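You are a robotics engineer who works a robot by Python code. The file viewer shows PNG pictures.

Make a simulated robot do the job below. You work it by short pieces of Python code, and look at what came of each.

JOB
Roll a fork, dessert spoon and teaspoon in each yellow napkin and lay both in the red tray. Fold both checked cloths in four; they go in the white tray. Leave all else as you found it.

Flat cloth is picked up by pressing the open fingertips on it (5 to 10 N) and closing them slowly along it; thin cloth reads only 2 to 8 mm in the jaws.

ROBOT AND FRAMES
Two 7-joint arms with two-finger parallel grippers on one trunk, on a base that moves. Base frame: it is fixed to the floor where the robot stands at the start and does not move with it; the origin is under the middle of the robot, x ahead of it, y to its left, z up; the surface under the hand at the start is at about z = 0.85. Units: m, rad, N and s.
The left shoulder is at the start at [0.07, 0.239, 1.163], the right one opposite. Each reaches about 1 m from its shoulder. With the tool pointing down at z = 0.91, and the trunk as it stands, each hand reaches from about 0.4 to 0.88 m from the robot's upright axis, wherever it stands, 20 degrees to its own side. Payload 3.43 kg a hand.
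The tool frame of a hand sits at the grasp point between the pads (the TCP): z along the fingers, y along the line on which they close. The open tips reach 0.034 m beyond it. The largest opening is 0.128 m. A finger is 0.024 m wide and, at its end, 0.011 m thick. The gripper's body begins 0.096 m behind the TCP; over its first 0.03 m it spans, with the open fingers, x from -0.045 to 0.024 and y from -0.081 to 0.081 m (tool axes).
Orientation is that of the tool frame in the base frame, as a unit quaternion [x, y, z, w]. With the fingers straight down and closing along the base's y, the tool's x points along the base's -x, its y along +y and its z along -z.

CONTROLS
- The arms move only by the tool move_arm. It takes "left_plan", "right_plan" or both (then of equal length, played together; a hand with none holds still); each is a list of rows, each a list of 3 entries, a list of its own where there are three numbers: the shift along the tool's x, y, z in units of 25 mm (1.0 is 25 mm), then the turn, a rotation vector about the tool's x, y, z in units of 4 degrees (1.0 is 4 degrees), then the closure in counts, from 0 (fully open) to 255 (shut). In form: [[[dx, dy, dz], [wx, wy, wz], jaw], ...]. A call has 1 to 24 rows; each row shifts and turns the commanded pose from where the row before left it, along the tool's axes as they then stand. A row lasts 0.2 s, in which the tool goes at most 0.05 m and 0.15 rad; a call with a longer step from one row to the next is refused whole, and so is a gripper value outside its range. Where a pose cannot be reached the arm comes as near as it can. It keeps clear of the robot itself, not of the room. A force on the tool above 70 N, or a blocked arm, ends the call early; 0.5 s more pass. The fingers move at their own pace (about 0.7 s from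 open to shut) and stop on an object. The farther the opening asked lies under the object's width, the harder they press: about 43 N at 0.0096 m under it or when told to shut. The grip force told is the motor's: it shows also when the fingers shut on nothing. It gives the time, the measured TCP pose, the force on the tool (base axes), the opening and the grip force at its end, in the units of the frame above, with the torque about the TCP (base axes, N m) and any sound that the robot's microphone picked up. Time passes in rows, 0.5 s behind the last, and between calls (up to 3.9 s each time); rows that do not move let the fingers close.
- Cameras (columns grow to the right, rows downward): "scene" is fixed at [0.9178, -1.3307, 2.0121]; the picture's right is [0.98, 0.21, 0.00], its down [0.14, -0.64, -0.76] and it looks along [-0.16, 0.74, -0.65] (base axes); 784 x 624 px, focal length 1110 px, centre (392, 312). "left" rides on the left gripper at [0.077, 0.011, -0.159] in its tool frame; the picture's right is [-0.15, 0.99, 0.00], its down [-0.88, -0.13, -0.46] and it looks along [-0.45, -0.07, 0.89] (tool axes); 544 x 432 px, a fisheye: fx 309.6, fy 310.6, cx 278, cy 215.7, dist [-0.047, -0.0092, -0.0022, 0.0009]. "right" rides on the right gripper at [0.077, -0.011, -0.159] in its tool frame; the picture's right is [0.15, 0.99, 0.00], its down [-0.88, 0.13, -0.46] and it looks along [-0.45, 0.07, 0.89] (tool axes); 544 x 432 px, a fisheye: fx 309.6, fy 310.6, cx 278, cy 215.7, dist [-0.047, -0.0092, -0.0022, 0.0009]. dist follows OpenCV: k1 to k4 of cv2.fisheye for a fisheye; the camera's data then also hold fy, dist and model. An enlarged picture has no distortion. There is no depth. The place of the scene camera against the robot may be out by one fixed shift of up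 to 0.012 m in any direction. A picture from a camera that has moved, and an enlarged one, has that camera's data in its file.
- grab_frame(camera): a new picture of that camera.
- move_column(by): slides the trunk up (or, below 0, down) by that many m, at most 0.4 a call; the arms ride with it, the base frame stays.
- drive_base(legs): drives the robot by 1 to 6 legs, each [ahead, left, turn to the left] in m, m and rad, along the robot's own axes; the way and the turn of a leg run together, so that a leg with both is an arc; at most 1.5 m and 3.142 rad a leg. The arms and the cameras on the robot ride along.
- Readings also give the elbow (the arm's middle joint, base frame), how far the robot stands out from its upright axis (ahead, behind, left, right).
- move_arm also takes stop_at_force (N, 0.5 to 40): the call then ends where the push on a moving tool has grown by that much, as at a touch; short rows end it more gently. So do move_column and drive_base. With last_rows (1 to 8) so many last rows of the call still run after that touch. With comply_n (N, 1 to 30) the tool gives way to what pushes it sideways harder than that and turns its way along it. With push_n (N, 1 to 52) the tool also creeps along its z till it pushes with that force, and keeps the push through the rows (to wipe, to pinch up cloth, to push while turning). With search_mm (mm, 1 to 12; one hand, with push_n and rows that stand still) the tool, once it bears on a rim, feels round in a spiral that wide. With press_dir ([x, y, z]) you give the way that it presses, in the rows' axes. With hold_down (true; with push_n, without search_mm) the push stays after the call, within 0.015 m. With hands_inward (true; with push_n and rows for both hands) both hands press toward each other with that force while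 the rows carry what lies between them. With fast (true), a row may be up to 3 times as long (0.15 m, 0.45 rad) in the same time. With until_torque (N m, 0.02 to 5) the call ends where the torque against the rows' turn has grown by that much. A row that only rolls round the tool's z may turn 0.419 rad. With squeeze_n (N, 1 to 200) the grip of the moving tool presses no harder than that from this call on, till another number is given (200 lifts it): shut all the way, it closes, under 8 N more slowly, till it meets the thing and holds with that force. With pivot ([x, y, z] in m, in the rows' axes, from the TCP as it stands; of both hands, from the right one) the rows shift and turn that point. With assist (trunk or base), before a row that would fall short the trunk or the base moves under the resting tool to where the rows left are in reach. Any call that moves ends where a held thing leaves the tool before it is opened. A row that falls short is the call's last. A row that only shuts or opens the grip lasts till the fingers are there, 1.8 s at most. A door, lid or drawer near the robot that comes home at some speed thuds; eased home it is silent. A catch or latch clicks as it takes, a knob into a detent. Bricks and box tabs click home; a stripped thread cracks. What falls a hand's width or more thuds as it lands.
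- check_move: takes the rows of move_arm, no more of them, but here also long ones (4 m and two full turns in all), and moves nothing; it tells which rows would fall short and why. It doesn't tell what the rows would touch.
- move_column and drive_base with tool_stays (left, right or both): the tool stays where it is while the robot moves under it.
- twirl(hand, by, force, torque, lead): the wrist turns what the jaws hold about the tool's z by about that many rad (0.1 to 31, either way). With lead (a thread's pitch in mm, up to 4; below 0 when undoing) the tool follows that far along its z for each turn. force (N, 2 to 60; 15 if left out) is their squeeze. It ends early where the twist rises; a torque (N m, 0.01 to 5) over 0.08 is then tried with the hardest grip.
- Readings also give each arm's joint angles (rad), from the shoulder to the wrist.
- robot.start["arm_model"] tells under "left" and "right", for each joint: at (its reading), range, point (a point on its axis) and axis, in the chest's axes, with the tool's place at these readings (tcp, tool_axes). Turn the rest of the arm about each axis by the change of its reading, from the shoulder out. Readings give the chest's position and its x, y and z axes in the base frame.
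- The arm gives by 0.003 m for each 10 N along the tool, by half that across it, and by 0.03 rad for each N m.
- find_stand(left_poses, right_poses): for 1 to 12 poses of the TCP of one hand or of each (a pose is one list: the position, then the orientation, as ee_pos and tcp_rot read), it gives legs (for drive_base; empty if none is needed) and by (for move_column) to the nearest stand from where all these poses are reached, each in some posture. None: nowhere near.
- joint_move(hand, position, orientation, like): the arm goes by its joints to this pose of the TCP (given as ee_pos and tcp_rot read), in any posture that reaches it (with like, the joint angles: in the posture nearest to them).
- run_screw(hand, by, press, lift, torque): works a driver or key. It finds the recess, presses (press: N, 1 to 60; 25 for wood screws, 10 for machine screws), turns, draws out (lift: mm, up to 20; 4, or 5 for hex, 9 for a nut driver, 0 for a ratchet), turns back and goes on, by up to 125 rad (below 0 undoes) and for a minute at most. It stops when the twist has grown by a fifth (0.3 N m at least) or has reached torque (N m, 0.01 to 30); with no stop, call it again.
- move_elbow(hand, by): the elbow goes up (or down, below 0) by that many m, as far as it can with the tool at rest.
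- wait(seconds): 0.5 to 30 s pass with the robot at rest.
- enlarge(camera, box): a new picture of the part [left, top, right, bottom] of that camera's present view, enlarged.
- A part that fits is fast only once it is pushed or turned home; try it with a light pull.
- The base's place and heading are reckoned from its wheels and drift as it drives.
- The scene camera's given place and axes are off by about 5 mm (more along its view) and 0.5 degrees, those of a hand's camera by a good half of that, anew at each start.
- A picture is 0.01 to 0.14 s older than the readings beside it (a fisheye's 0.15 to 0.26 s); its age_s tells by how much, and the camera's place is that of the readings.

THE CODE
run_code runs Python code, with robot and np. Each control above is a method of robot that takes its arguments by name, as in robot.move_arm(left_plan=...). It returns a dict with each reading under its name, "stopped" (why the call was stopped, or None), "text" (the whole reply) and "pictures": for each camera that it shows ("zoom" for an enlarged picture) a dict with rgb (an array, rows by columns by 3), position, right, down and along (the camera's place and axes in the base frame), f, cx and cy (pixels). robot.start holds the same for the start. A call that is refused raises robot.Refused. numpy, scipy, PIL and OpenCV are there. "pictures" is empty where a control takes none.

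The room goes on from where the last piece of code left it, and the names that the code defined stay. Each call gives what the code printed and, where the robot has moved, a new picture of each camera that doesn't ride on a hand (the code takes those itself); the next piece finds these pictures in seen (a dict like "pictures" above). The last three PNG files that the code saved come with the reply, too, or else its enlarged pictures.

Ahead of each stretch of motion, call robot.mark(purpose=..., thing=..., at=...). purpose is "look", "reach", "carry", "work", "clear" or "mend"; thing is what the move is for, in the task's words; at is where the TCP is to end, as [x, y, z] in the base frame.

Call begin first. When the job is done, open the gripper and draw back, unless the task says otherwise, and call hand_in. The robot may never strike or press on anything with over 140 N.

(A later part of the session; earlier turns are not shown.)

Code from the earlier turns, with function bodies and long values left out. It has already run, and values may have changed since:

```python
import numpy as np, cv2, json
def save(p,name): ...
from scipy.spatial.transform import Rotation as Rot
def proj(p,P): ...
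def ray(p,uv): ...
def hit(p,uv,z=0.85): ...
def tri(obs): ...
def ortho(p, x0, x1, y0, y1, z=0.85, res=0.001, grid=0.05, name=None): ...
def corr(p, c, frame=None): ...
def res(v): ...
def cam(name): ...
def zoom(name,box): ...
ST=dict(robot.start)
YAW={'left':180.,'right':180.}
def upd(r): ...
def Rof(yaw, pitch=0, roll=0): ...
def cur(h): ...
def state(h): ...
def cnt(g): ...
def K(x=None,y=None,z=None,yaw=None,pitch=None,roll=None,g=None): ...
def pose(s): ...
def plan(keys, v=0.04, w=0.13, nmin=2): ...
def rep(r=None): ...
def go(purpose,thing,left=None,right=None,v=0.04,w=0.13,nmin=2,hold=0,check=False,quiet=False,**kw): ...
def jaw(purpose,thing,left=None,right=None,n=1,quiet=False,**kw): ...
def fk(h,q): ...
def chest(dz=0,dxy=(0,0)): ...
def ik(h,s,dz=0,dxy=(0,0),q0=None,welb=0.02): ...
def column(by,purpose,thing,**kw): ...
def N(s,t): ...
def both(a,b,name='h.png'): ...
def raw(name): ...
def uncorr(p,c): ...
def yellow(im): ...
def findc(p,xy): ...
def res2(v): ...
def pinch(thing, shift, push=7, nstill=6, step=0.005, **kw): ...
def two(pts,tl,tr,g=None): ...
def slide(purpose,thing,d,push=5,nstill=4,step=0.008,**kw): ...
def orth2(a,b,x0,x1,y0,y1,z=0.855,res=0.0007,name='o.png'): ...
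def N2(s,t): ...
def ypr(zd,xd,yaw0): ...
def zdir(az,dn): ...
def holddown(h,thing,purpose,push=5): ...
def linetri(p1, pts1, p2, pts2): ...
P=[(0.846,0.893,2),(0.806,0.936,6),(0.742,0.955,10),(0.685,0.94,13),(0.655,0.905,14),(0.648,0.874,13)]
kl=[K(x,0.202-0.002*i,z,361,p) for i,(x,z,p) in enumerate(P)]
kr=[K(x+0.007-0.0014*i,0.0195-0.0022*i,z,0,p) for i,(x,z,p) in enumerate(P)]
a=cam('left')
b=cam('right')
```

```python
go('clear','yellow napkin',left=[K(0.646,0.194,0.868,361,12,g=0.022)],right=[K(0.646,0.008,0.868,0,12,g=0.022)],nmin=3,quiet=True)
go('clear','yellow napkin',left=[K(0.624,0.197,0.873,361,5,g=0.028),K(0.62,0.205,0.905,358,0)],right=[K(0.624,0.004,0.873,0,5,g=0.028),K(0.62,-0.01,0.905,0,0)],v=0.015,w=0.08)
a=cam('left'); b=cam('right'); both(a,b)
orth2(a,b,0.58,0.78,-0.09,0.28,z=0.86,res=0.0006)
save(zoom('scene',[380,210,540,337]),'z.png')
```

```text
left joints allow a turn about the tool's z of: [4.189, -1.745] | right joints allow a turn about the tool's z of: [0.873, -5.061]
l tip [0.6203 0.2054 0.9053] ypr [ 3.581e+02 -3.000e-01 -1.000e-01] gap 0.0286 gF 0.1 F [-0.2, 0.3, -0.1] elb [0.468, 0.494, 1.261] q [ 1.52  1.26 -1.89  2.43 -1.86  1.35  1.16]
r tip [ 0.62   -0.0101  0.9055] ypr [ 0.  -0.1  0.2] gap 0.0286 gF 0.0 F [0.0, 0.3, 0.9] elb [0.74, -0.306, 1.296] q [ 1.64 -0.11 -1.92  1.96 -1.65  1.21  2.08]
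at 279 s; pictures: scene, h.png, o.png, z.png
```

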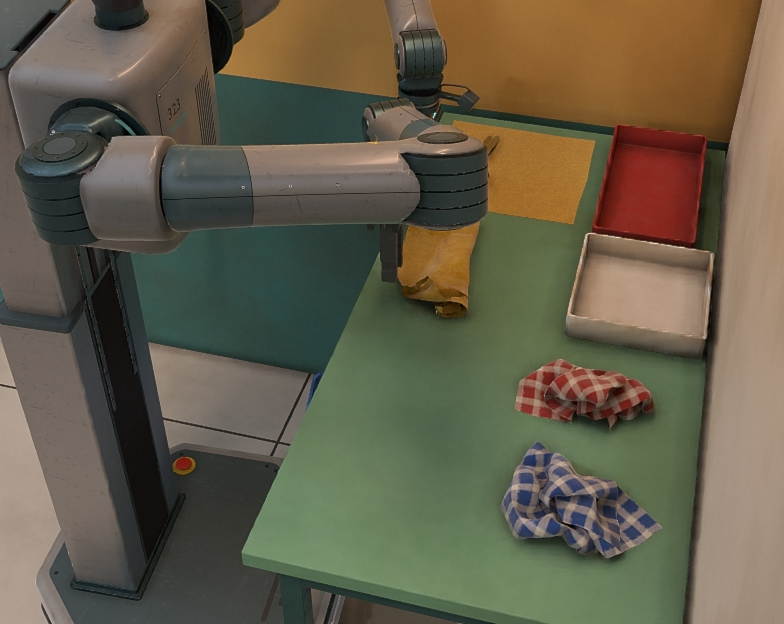

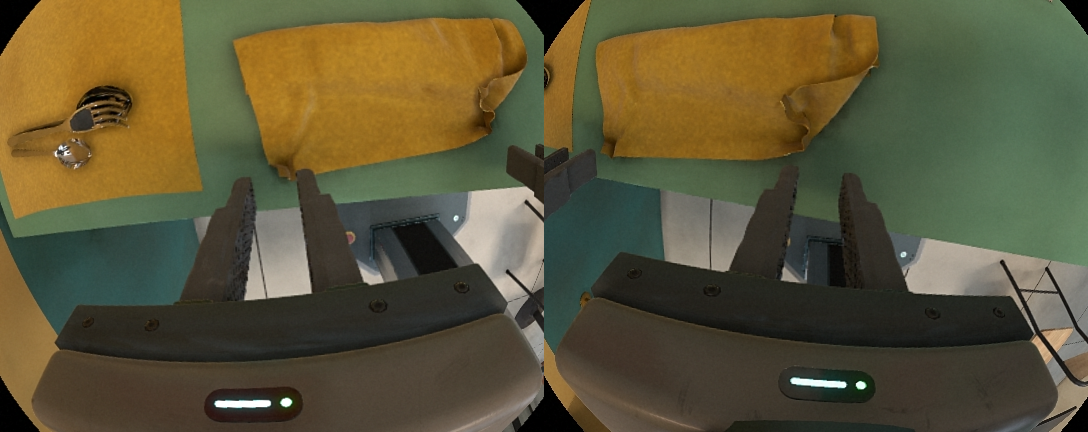

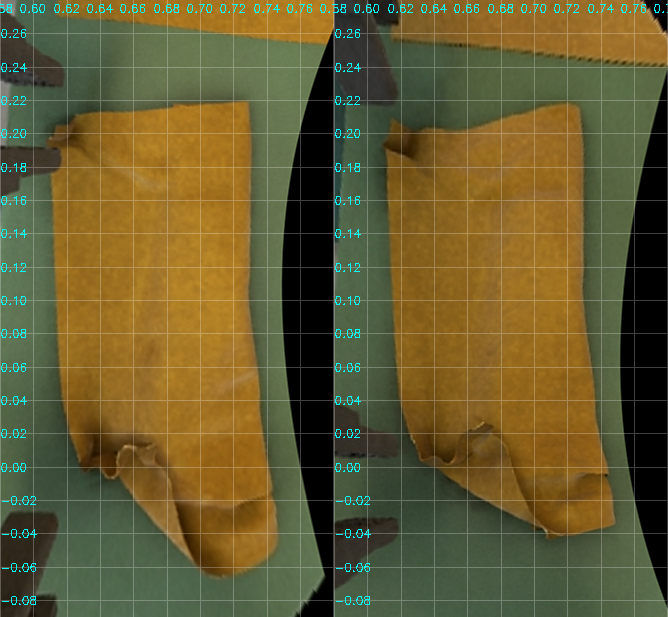

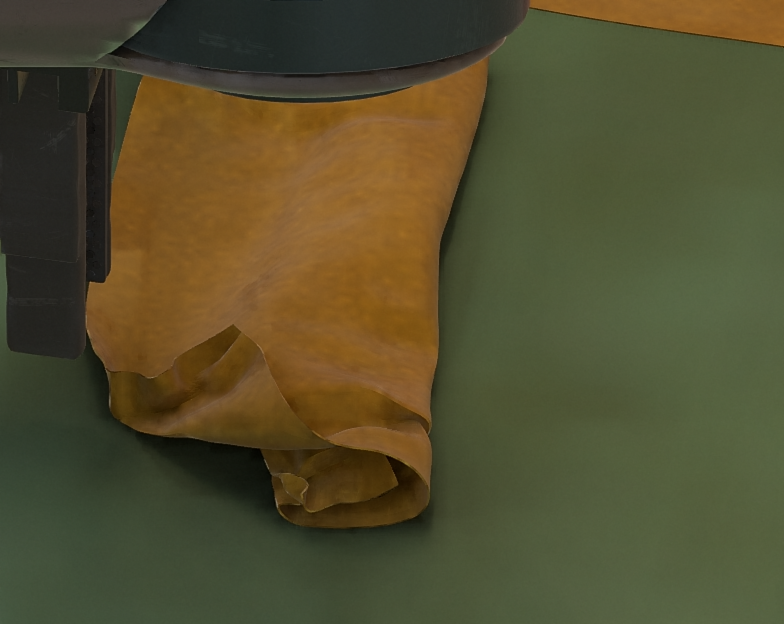

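```python
kl=[K(0.68,0.206,0.915,300,0,0,0.06),K(0.703,0.205,0.89,270,0,0,0.068)]
kr=[K(0.69,-0.025,0.92,60,0,10,0.06),K(0.718,-0.027,0.895,90,0,14,0.068)]
go('reach','yellow napkin',left=kl,right=kr,check=True,w=0.14)
go('reach','yellow napkin',left=kl,right=kr,w=0.14)
a=cam('left'); b=cam('right'); both(a,b)
orth2(a,b,0.60,0.80,-0.09,0.26,z=0.86,res=0.0006)
```

```text
13 rows; every row is in reach
left joints allow a turn about the tool's z of: [2.443, -3.491] | right joints allow a turn about the tool's z of: [2.793, -3.142]
l tip [0.7024 0.2049 0.89  ] ypr [270.   -0.    0.3] gap 0.0655 gF 0.0 F [-0.4, 0.7, 0.3] elb [0.521, 0.47, 1.268] q [ 1.57  1.13 -1.94  2.19 -1.8   1.28 -0.48]
r tip [ 0.7176 -0.0276  0.8944] ypr [89.9 -0.3 14. ] gap 0.0657 gF 0.0 F [-0.5, -0.8, 1.7] elb [0.747, -0.407, 1.285] q [ 1.61  0.13 -1.96  1.89 -1.72  0.95  0.24]
at 282 s; pictures: scene, h.png, o.png
```

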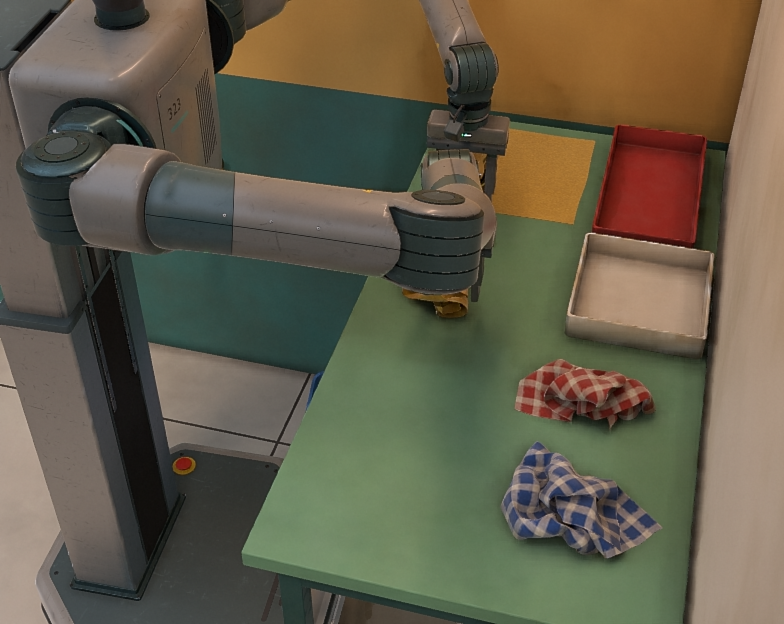

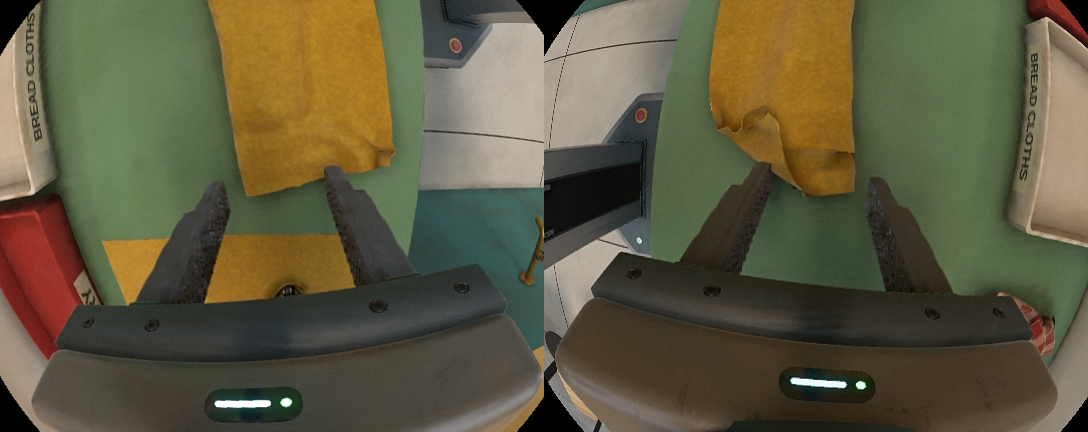

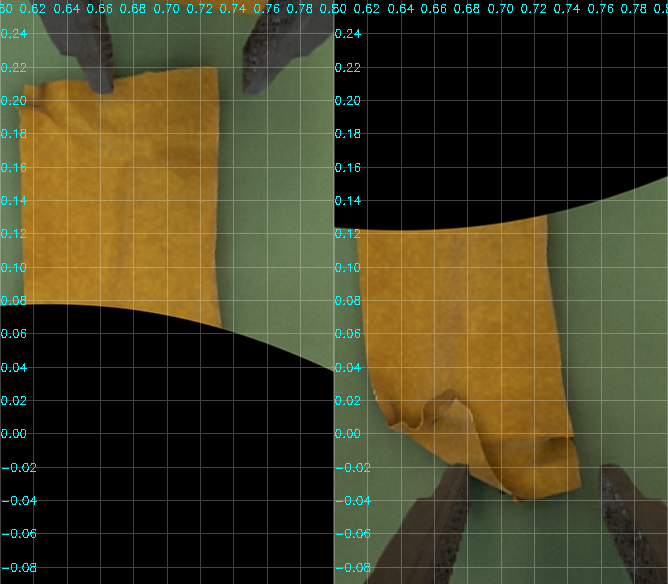

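```python
go('reach','yellow napkin',left=[K(0.703,0.203,0.872,270,0,0,0.068),K(0.703,0.203,0.853)],right=[K(0.719,-0.019,0.875,90,0,14,0.068),K(0.719,-0.018,0.8555)],v=0.012,quiet=True)
jaw('reach','yellow napkin',left=0.013,right=0.013,n=7,quiet=True)
jaw('reach','yellow napkin',left=0.0,right=0.0)
a=cam('left'); b=cam('right'); both(a,b,'h0.png')
go('carry','yellow napkin',left=[K(0.706,0.203,0.885)],right=[K(0.719,-0.018,0.887)],v=0.01)
a=cam('left'); b=cam('right'); both(a,b)
```

```text
left joints allow a turn about the tool's z of: [2.618, -3.491] | right joints allow a turn about the tool's z of: [3.316, -3.316]
l tip [0.7034 0.2025 0.8549] ypr [ 2.702e+02  4.000e-01 -2.000e-01] gap 0.0064 gF 10.4 F [0.4, 0.7, 4.0] elb [0.528, 0.465, 1.255] q [ 1.52  1.1  -1.98  2.16 -1.87  1.2  -0.46]
r tip [ 0.7192 -0.0175  0.8564] ypr [89.8  0.2 13.8] gap 0.006 gF 9.8 F [0.1, -0.3, 1.5] elb [0.747, -0.39, 1.26] q [ 1.56  0.09 -2.    1.83 -1.77  0.92  0.25]
left joints allow a turn about the tool's z of: [2.443, -3.491] | right joints allow a turn about the tool's z of: [2.793, -3.142]
l tip [0.7061 0.2031 0.8832] ypr [ 2.702e+02  2.000e-01 -2.000e-01] gap 0.0038 gF 43.0 F [-0.1, 0.6, -0.5] elb [0.524, 0.468, 1.266] q [ 1.57  1.12 -1.95  2.18 -1.81  1.25 -0.48]
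r tip [ 0.7195 -0.0178  0.8865] ypr [89.8  0.1 13.7] gap 0.0038 gF 42.6 F [0.4, -0.4, 0.2] elb [0.748, -0.395, 1.28] q [ 1.6   0.1  -1.97  1.86 -1.72  0.95  0.24]
at 298 s; pictures: scene, h0.png, h.png
```

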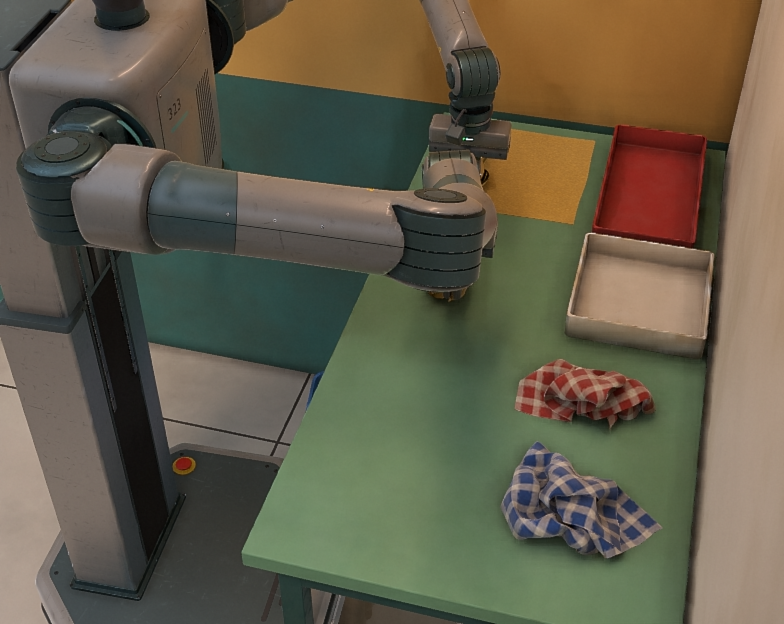

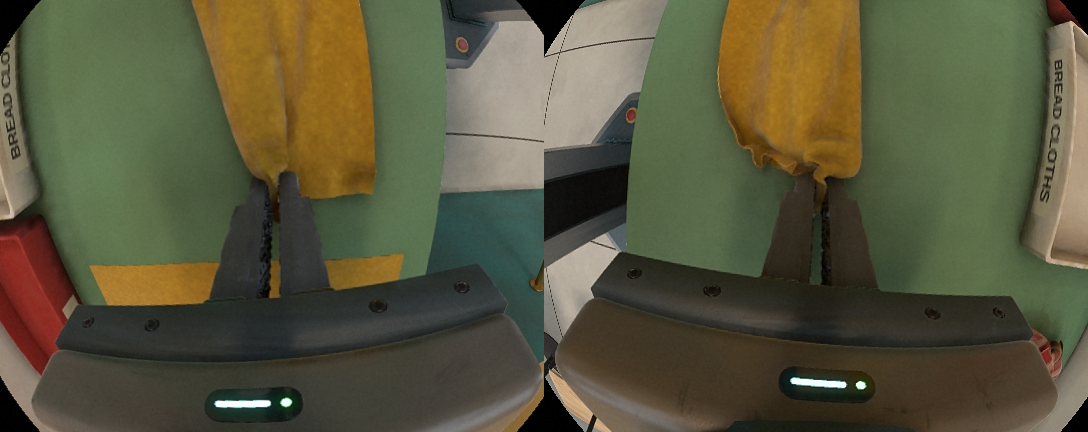

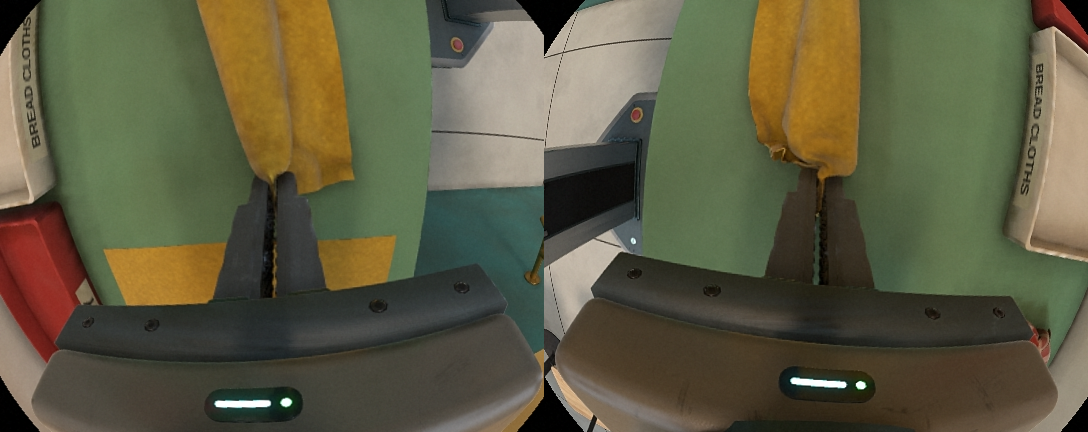

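```python
def ik2(h,s,base,dz=0,q0=None):
    global chest
    old=chest; b0=np.array(ST['robot x, y, heading']); c0=np.array(ST['chest position'])
    Rz=Rot.from_euler('z',base[2]-b0[2]).as_matrix()
    chest=lambda *a_: (np.array([base[0],base[1],0])+Rz@(c0-[b0[0],b0[1],0])+[0,0,dz],Rz@np.array(ST['chest axes']).T)
    try: return ik(h,s,q0=q0)
    finally: chest=old
print(ST['robot x, y, heading'],ST['chest position'])
for base in((0.38,-0.14,0.175),(0.37,-0.13,0.21),(0.36,-0.13,0.26),(0.40,-0.12,0.14)):
    print(base)
    for x,z,p in((1.08,0.93,25),(1.045,0.862,22),(0.98,0.862,8)):
        print('  ',x,'L',*ik2('left',[x+0.007,0.45,z,267,p,0],base),'R',*ik2('right',[x-0.007,0.229,z,87,p,14],base))
```

```text
[0.2426, -0.147, 0.008] [0.251, -0.1441, 1.2789]
(0.38, -0.14, 0.175)
   1.08 L 0.0 [ 1.49  0.89 -1.74  1.23 -1.63  0.91 -1.42] [0.644 0.471 1.25 ] R 0.0 [ 1.57 -0.28 -1.97  0.95 -1.78  0.95  0.  ] [ 0.866 -0.145  1.266]
   1.045 L 0.0 [ 1.41  0.91 -1.78  1.26 -1.66  0.85 -1.4 ] [0.633 0.475 1.226] R 0.0 [ 1.48 -0.29 -2.01  0.97 -1.82  0.91  0.07] [ 0.86  -0.141  1.228]
   0.98 L 0.0 [ 1.46  0.92 -1.81  1.29 -1.57  1.1  -1.42] [0.631 0.478 1.239] R 0.0 [ 1.46 -0.26 -1.9   1.01 -1.62  1.   -0.03] [ 0.865 -0.151  1.224]
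(0.37, -0.13, 0.21)
   1.08 L 0.0 [ 1.49  0.8  -1.73  1.17 -1.63  0.92 -1.43] [0.643 0.469 1.247] R 0.0 [ 1.58 -0.2  -1.97  1.01 -1.79  0.94  0.03] [ 0.872 -0.145  1.271]
   1.045 L 0.0 [ 1.41  0.83 -1.76  1.21 -1.65  0.87 -1.4 ] [0.631 0.474 1.221] R 0.0 [ 1.49 -0.22 -2.02  1.02 -1.84  0.9   0.1 ] [ 0.867 -0.141  1.233]
   0.98 L 0.0 [ 1.45  0.84 -1.8   1.23 -1.57  1.11 -1.42] [0.629 0.478 1.235] R 0.0 [ 1.47 -0.19 -1.91  1.06 -1.63  0.99 -0.01] [ 0.871 -0.151  1.228]
(0.36, -0.13, 0.26)
   1.08 L 0.0 [ 1.48  0.69 -1.7   1.06 -1.6   0.94 -1.49] [0.641 0.453 1.241] R 0.0 [ 1.59 -0.14 -1.98  1.04 -1.8   0.94  0.05] [ 0.876 -0.145  1.274]
   1.045 L 0.0 [ 1.4   0.72 -1.73  1.1  -1.63  0.88 -1.46] [0.628 0.459 1.213] R 0.0 [ 1.5  -0.15 -2.02  1.06 -1.84  0.9   0.12] [ 0.871 -0.14   1.236]
   0.98 L 0.0 [ 1.44  0.73 -1.77  1.13 -1.56  1.13 -1.47] [0.626 0.464 1.228] R 0.0 [ 1.48 -0.12 -1.92  1.09 -1.63  0.98  0.01] [ 0.875 -0.151  1.231]
(0.4, -0.12, 0.14)
   1.08 L 0.0 [ 1.52  0.99 -1.78  1.4  -1.7   0.9  -1.29] [0.65  0.504 1.258] R 0.0 [ 1.6  -0.26 -1.98  1.08 -1.82  0.95  0.09] [ 0.889 -0.148  1.277]
   1.045 L 0.0 [ 1.43  1.   -1.82  1.42 -1.74  0.83 -1.26] [0.641 0.507 1.235] R 0.0 [ 1.5  -0.28 -2.03  1.09 -1.87  0.91  0.16] [ 0.884 -0.143  1.237]
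   0.98 L 0.0 [ 1.48  1.02 -1.85  1.44 -1.62  1.08 -1.31] [0.638 0.51  1.247] R 0.0 [ 1.48 -0.25 -1.92  1.13 -1.66  0.99  0.05] [ 0.888 -0.153  1.231]
at 298 s; pictures: none, as the robot has not moved
```

```python
def dist2(): return np.linalg.norm(state('left')[:3]-state('right')[:3])
print(dist2())
kl=[K(0.735,0.203,0.945,268,3),K(0.865,0.201,0.99,262,12)]
kr=[K(0.741,-0.018,0.948,88,3,14),K(0.832,-0.018,0.993,82,12,14)]
go('carry','yellow napkin',left=kl,right=kr,v=0.03)
def drive(legs,purpose,thing,**kw):
    p=cur('right')[0]; b0=np.array(ST['robot x, y, heading']); l=legs[0]
    at=Rot.from_euler('z',l[2]).apply(p-[b0[0],b0[1],0])+[b0[0],b0[1],0]+Rot.from_euler('z',b0[2]+l[2]/2).apply([l[0],l[1],0])
    robot.mark(purpose=purpose,thing=thing,at=[float(x) for x in at])
    r=upd(robot.drive_base(legs=legs,**kw))
    for h in YAW: YAW[h]=state(h)[3]
    rep(r); print(ST['robot x, y, heading']); return r
drive([[0.133,-0.008,0.19]],'carry','yellow napkin')
a=cam('left'); b=cam('right'); both(a,b)
orth2(a,b,0.80,1.2,0.0,0.62,z=0.897,res=0.001)
save(zoom('scene',[540,90,760,290]),'z.png')
```

```text
0.22136367530322157
left joints allow a turn about the tool's z of: [2.094, -3.84] | right joints allow a turn about the tool's z of: [2.793, -3.142]
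l tip [0.8651 0.2008 0.9902] ypr [261.8  11.8   0. ] gap 0.0038 gF 43.5 F [-0.5, 0.3, -0.1] elb [0.57, 0.437, 1.308] q [ 1.71  0.99 -1.82  1.91 -1.71  1.29 -0.78]
r tip [ 0.8314 -0.0182  0.9938] ypr [82.1 12.2 14.3] gap 0.0038 gF 42.5 F [0.2, -1.3, -0.2] elb [0.741, -0.409, 1.351] q [ 1.76  0.14 -1.88  1.76 -1.68  1.02  0.23]
l tip [0.9176 0.3189 0.9908] ypr [272.9  11.8   2.3] gap 0.0038 gF 42.8 F [-0.5, 0.4, -0.1] elb [0.583, 0.495, 1.308] q [ 1.71  0.99 -1.82  1.91 -1.72  1.29 -0.78]
r tip [0.9268 0.0975 0.9938] ypr [93.4  9.3 16.4] gap 0.0038 gF 43.1 F [0.6, -1.0, -0.4] elb [0.914, -0.303, 1.351] q [ 1.76  0.14 -1.88  1.76 -1.69  1.02  0.23]
[0.3792, -0.1411, 0.199]
at 306 s; pictures: scene, h.png, o.png, z.png
```

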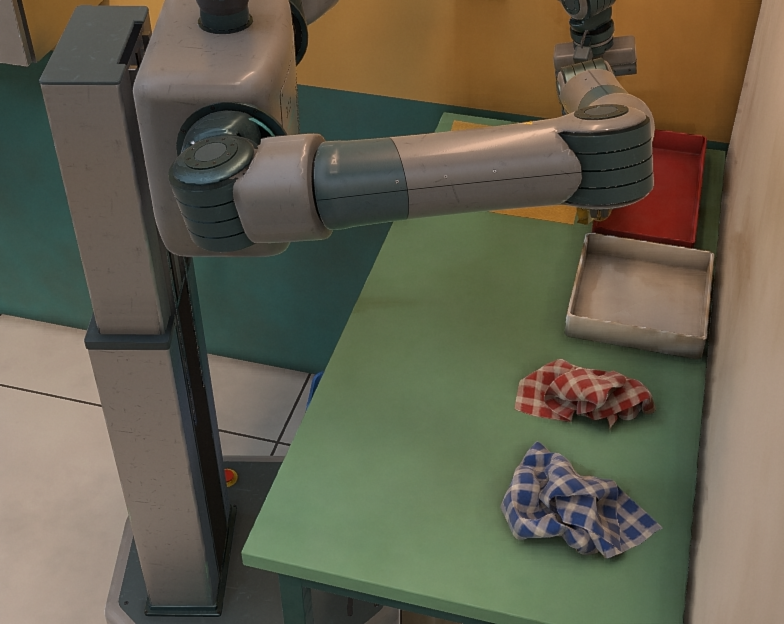

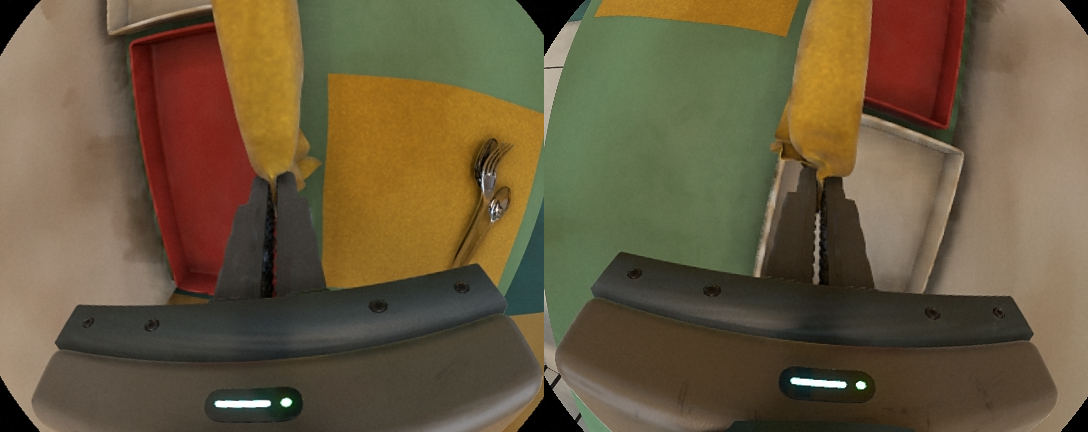

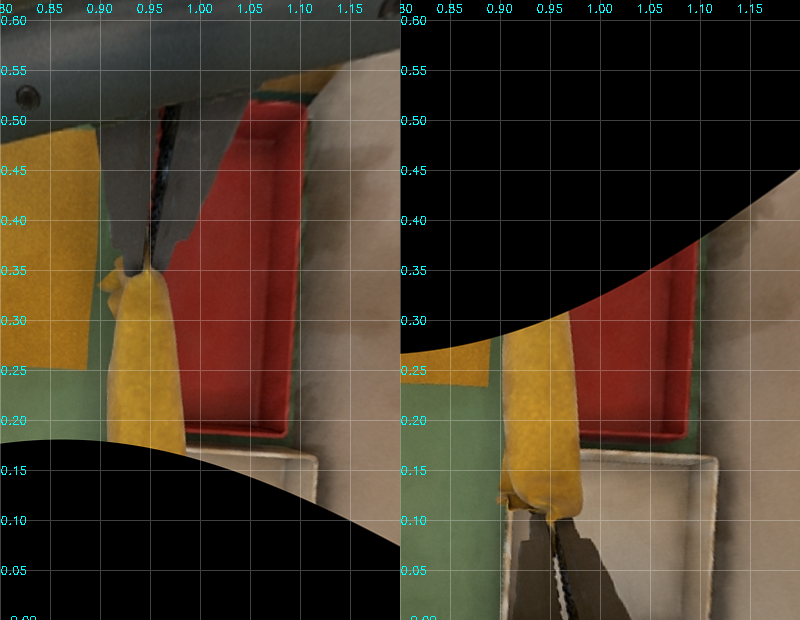

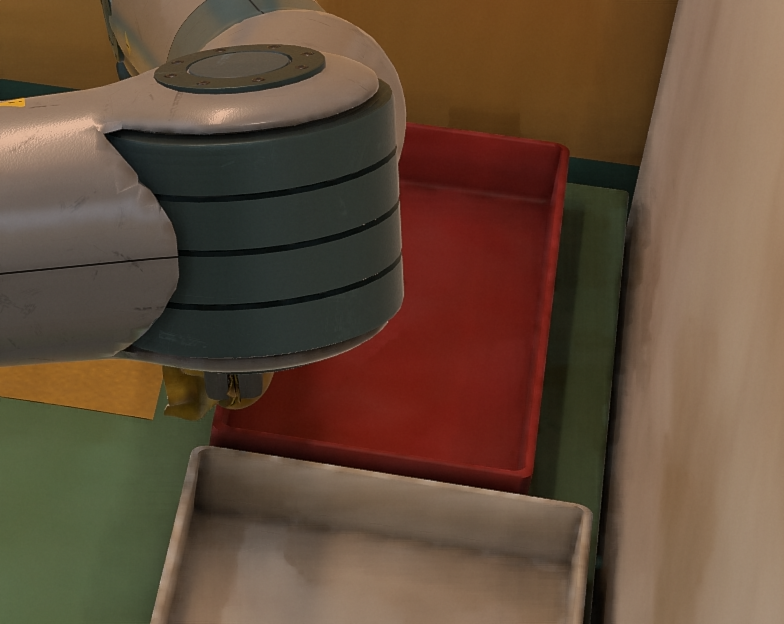

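```python
def pair(x,z,p,yc=0.35,L=0.2215,az=86.5,g=None,rl=14):
    d=np.array([np.cos(np.radians(az)),np.sin(np.radians(az))])*L/2
    return K(x+d[0],yc+d[1],z,az+180,p,0,g),K(x-d[0],yc-d[1],z+0.003,az,p,rl,g)
def pairs(*ps): return dict(left=[p[0] for p in ps],right=[p[1] for p in ps])
kk=pairs(pair(1.02,0.99,18,0.27,az=89),pair(1.075,0.975,24,0.345),pair(1.083,0.945,25))
go('carry','yellow napkin',**kk,check=True,v=0.025)
go('carry','yellow napkin',**kk,v=0.025)
a=cam('left'); b=cam('right'); both(a,b)
save(zoom('scene',[590,120,740,270]),'z.png')
```

```text
11 rows; every row is in reach
left joints allow a turn about the tool's z of: [1.396, -4.538] | right joints allow a turn about the tool's z of: [3.142, -2.967]
l tip [1.091  0.4605 0.9446] ypr [2.664e+02 2.500e+01 2.000e-01] gap 0.0038 gF 43.6 F [-0.5, 0.3, 0.2] elb [0.639, 0.463, 1.257] q [ 1.5   0.84 -1.71  1.17 -1.61  0.94 -1.48]
r tip [1.0768 0.2398 0.9472] ypr [86.5 25.1 14.1] gap 0.0038 gF 43.4 F [0.8, -0.7, -0.7] elb [0.864, -0.142, 1.277] q [ 1.59 -0.26 -1.94  0.94 -1.78  0.97 -0.  ]
at 311 s; pictures: scene, h.png, z.png
```

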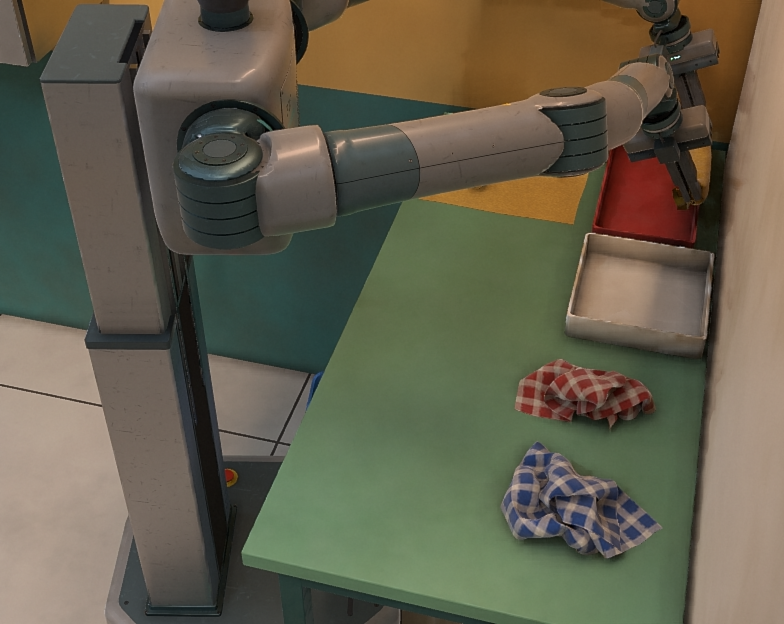

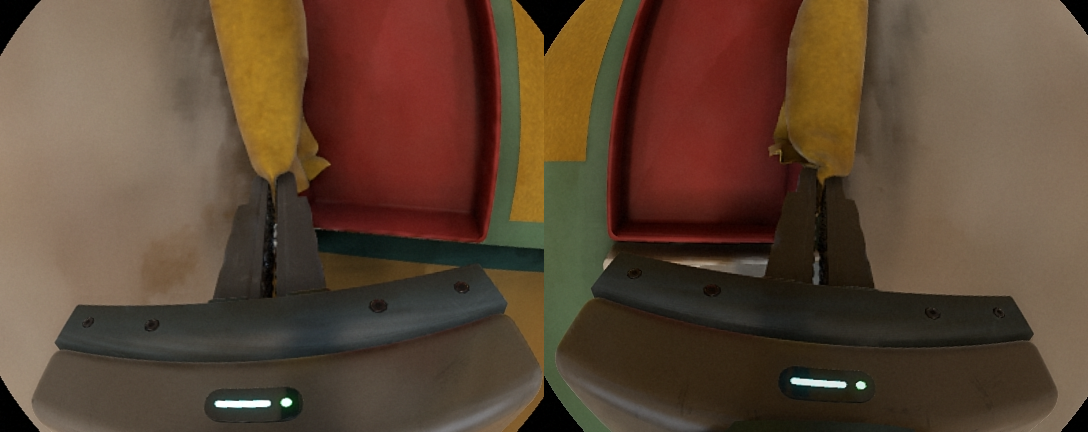

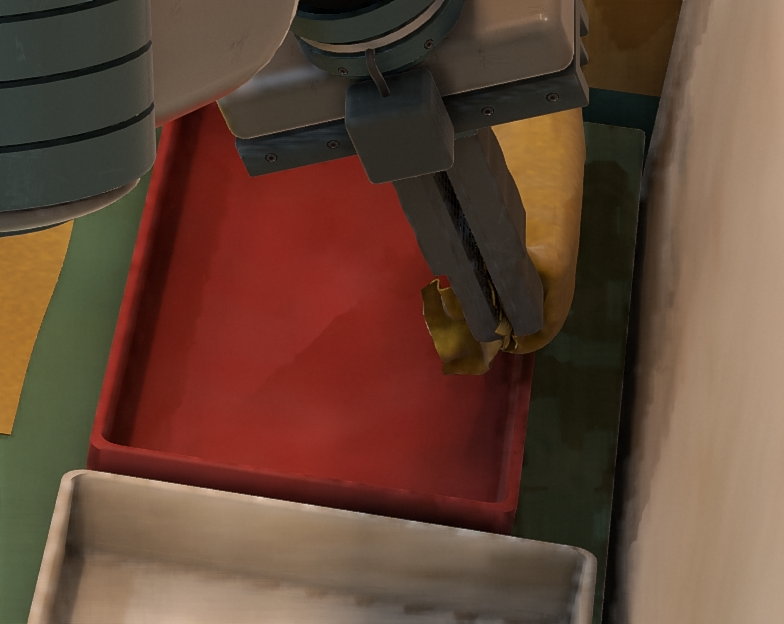

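```python
kk=pairs(pair(1.064,0.915,25),pair(1.058,0.897,26),pair(1.042,0.884,27),pair(1.028,0.872,27))
go('carry','yellow napkin',**kk,v=0.009,w=0.06)
a=cam('left'); b=cam('right'); both(a,b)
save(zoom('scene',[590,140,740,270]),'z.png')
```

```text
left joints allow a turn about the tool's z of: [1.571, -4.363] | right joints allow a turn about the tool's z of: [3.316, -3.316]
l tip [1.0343 0.4609 0.8713] ypr [ 2.668e+02  2.690e+01 -2.000e-01] gap 0.0038 gF 43.6 F [-0.3, 0.4, 0.8] elb [0.591, 0.488, 1.232] q [ 1.41  0.96 -1.78  1.35 -1.72  0.76 -1.36]
r tip [1.0215 0.2393 0.8752] ypr [86.5 26.6 14.1] gap 0.0038 gF 42.7 F [1.7, -1.2, 1.2] elb [0.86, -0.137, 1.251] q [ 1.53 -0.28 -2.06  1.09 -1.94  0.92  0.28]
at 314 s; pictures: scene, h.png, z.png
```

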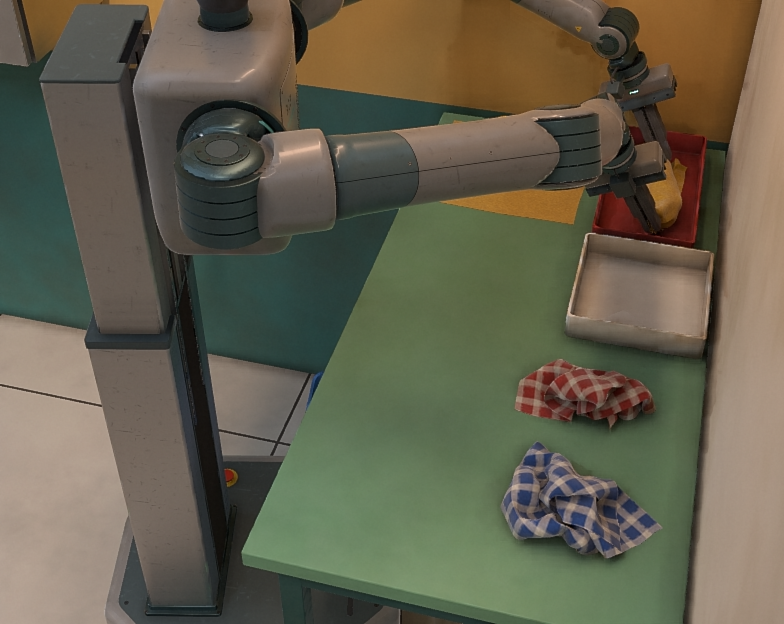

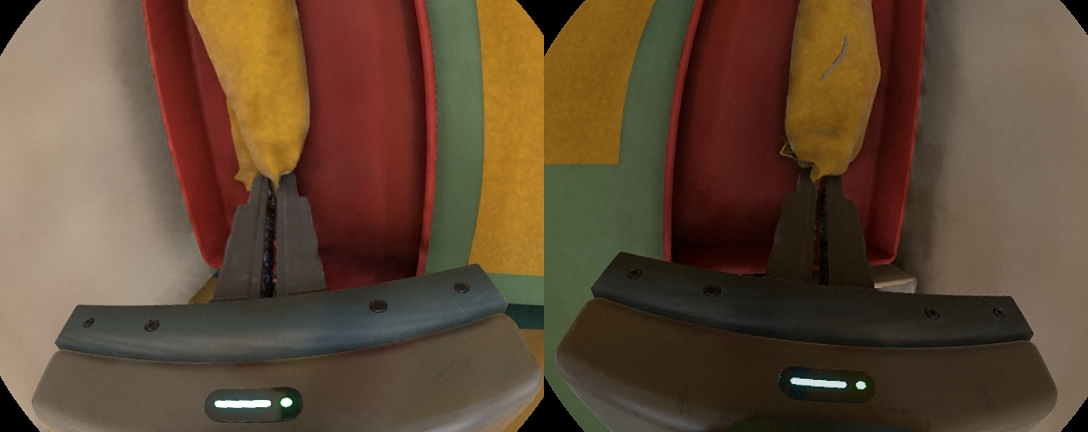

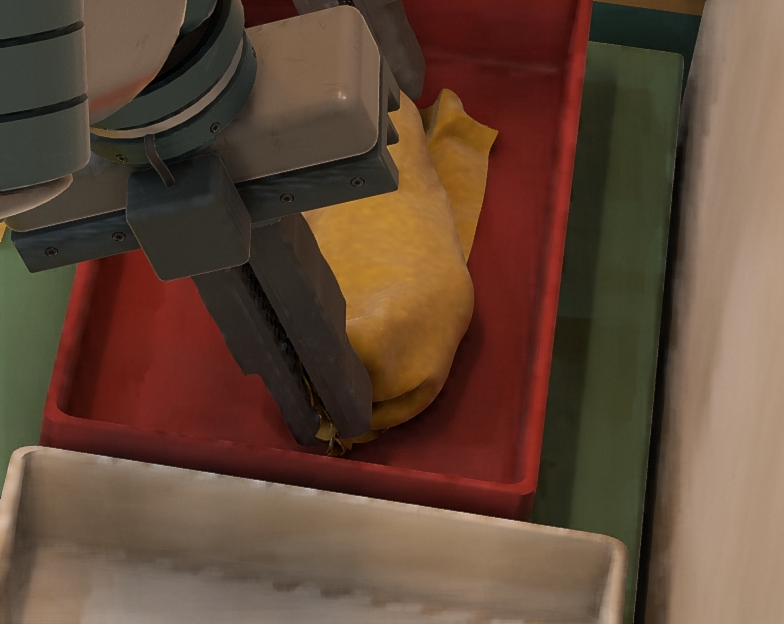

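```python
both(zoom('left',[160,0,360,200]),zoom('right',[190,0,390,200]),'hz.png')
```

```text
at 314 s; pictures: hz.png
```

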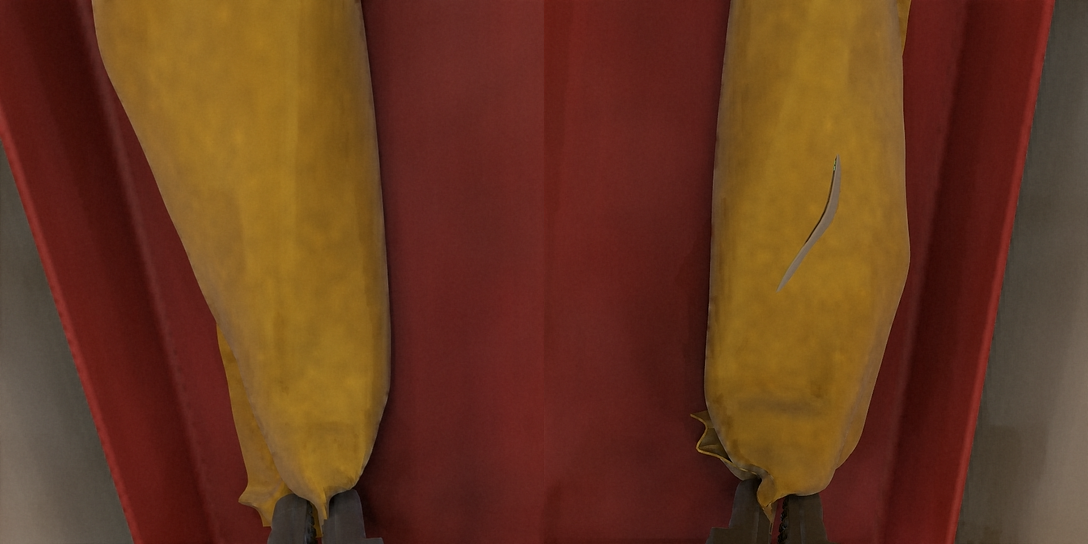

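```python
go('carry','yellow napkin',left=[K(1.046,0.457,0.866,266.5,25)],right=[K(1.026,0.241,0.871,86.5,25,14)],v=0.006,quiet=True)
jaw('clear','yellow napkin',left=0.03,right=0.03,n=3,quiet=True)
go('clear','yellow napkin',left=[K(1.034,0.461,0.895,266.5,23),K(0.99,0.44,0.96,268,15,0,0.04)],right=[K(1.014,0.232,0.90,86.5,23,14),K(0.97,0.19,0.965,84,15,12)],v=0.025)
a=cam('left'); b=cam('right'); both(a,b)
save(zoom('scene',[590,120,740,270]),'z.png')
orth2(a,b,0.88,1.16,0.15,0.56,z=0.865,res=0.0007)
```

```text
left joints allow a turn about the tool's z of: [1.571, -4.363] | right joints allow a turn about the tool's z of: [2.793, -3.142]
l tip [0.9898 0.4405 0.9603] ypr [267.6  14.6  -0.5] gap 0.0409 gF 0.0 F [-0.1, 0.4, 0.7] elb [0.5881, 0.494, 1.281] q [ 1.59  0.99 -1.76  1.46 -1.61  1.15 -1.33]
r tip [0.9691 0.1902 0.9647] ypr [84.  15.4 12. ] gap 0.0295 gF 0.2 F [0.9, -0.1, 0.4] elb [0.889, -0.194, 1.32] q [ 1.69 -0.13 -1.9   1.37 -1.7   1.08  0.28]
at 328 s; pictures: scene, h.png, z.png, o.png
```

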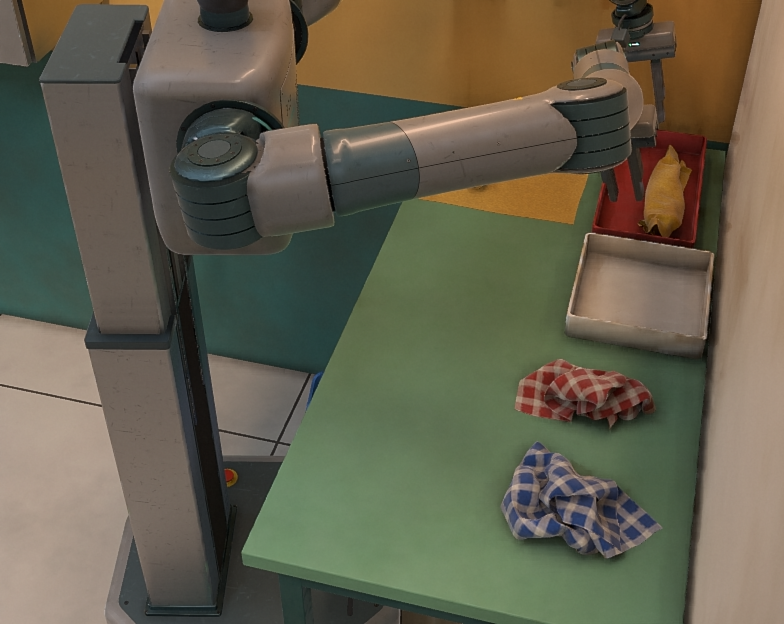

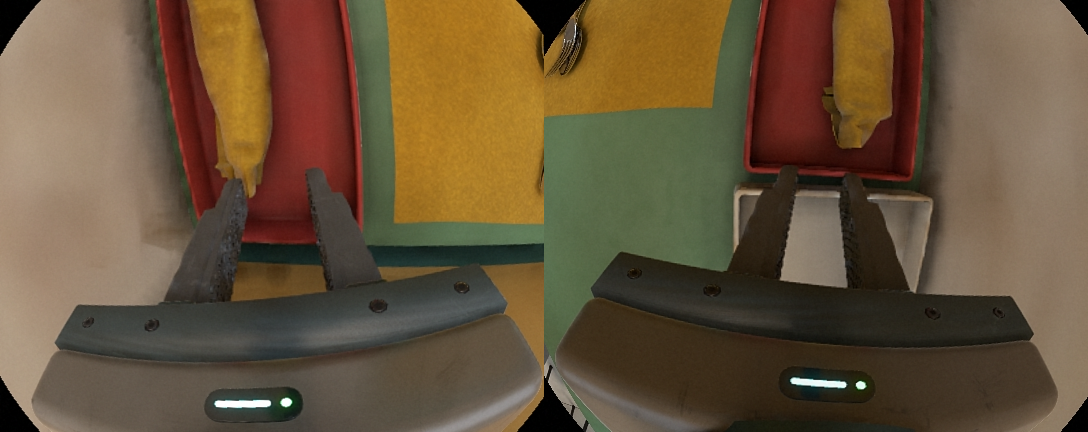

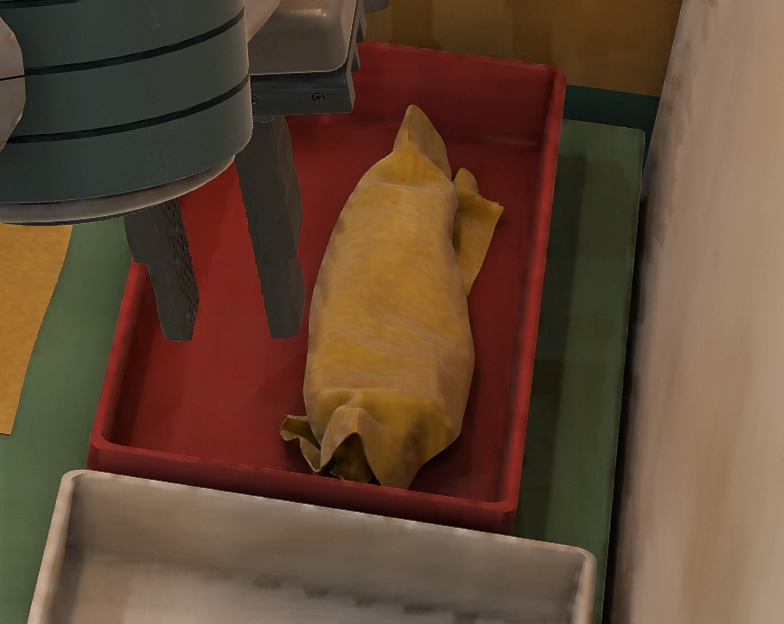

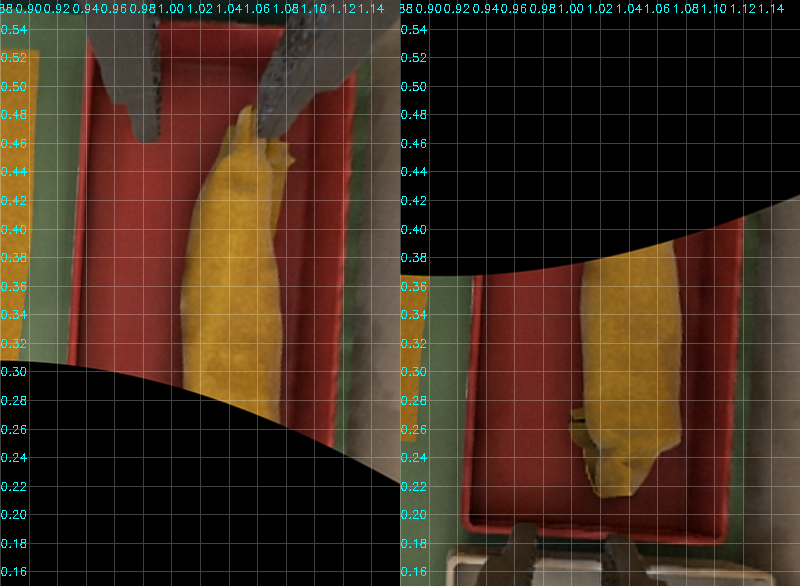

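```python
drive([[-0.147,0.008,-0.195]],'reach','yellow napkin')
kl=[K(0.80,0.29,0.93,268,3,0,0.11),K(*N2(0.125,0.022),0.885,266.2,0,0,0.128)]
kr=[K(0.76,-0.08,0.95,50,5,5),K(0.66,-0.24,0.95,15,0,0,0.03)]
go('reach','yellow napkin',left=kl,right=kr,check=True)
go('reach','yellow napkin',left=kl,right=kr)
a=cam('left'); b=cam('right'); both(a,b)
S=cam('scene'); orth2(a,zoom('scene',[400,100,720,355]),0.58,0.98,0.12,0.58,z=0.852,res=0.0008)
```

```text
l tip [0.9443 0.3011 0.9594] ypr [256.7  14.4  -3.4] gap 0.0409 gF 0.0 F [-0.3, -0.4, 0.6] elb [0.559, 0.433, 1.281] q [ 1.59  0.99 -1.76  1.46 -1.61  1.15 -1.33]
r tip [0.8752 0.0603 0.9643] ypr [73.1 17.3  8.9] gap 0.0295 gF 0.0 F [0.6, -1.1, 1.1] elb [0.721, -0.3, 1.32] q [ 1.69 -0.13 -1.9   1.37 -1.7   1.08  0.28]
[0.2313, -0.1496, 0.006]
11 rows; every row is in reach
left joints allow a turn about the tool's z of: [2.094, -3.84] | right joints allow a turn about the tool's z of: [1.396, -4.538]
l tip [0.7368 0.2826 0.8846] ypr [ 2.665e+02  2.000e-01 -0.000e+00] gap 0.1268 gF 0.1 F [-0.1, -0.1, 0.8] elb [0.48, 0.48, 1.2649] q [ 1.53  1.2  -1.88  1.95 -1.72  1.25 -0.86]
r tip [ 0.6596 -0.2398  0.9508] ypr [15.1  0.2  0.3] gap 0.0295 gF 0.0 F [0.5, -0.1, 0.3] elb [0.693, -0.556, 1.343] q [ 1.76  0.48 -1.99  2.29 -1.67  1.21  1.53]
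at 333 s; pictures: scene, h.png, o.png
```

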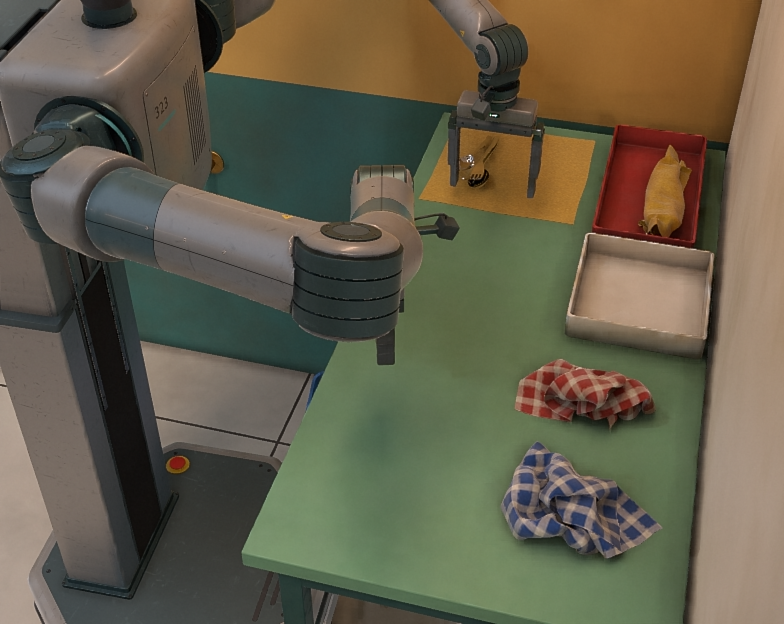

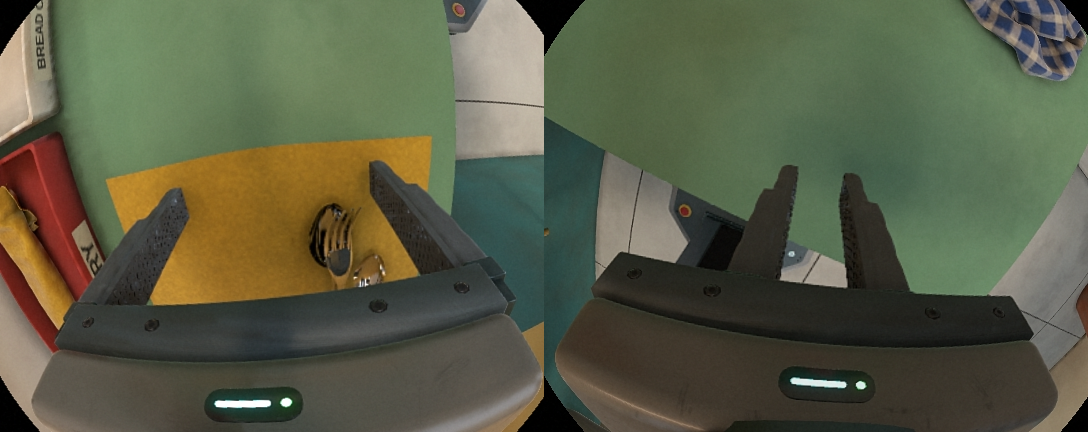

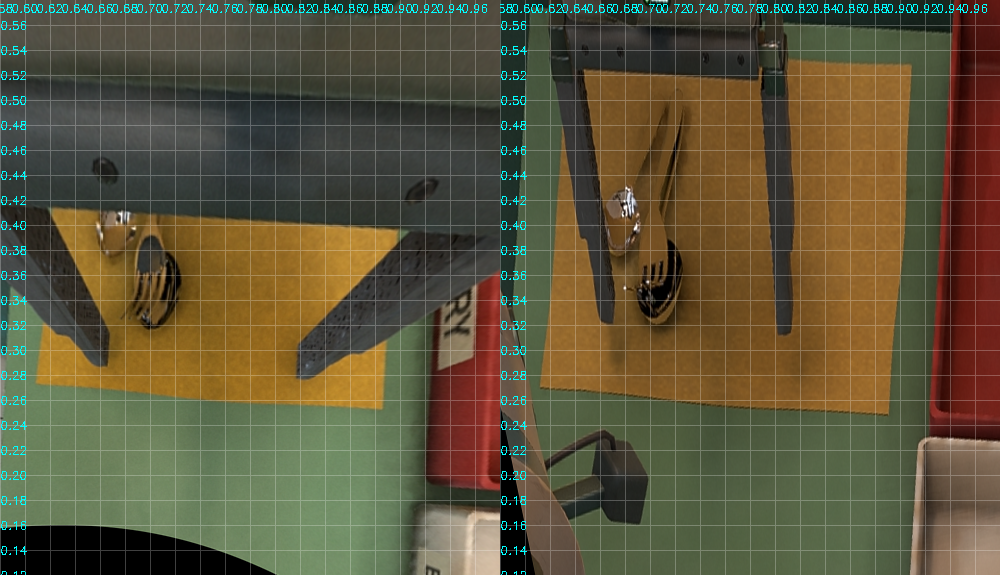

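```python
go('reach','yellow napkin',left=[K(0.735,0.284,0.857,266.2,0,0,0.128)],v=0.02,quiet=True)
slide('carry','yellow napkin',{'left':(-0.016,-0.315)},push=8,nstill=7,step=0.019)
a=cam('left'); save(a,'l.png')
ortho(zoom('scene',[350,180,600,380]),0.55,0.95,-0.1,0.3,z=0.852,res=0.0006,grid=0.02,name='o.png')
```

```text
left joints allow a turn about the tool's z of: [2.967, -3.316]
l tip [ 0.7181 -0.0323  0.851 ] ypr [2.66e+02 0.00e+00 2.00e-01] gap 0.1268 gF 0.2 F [0.3, 2.2, 7.2] elb [0.668, 0.294, 1.195] q [ 1.36  0.56 -1.77  2.05 -1.88  1.39 -0.11]
r tip [ 0.6592 -0.2405  0.9507] ypr [15.2  0.1  0.2] gap 0.0295 gF 0.0 F [-0.1, 0.1, 0.3] elb [0.693, -0.555, 1.343] q [ 1.76  0.48 -1.99  2.29 -1.66  1.21  1.53]
at 339 s; pictures: scene, l.png, o.png
```

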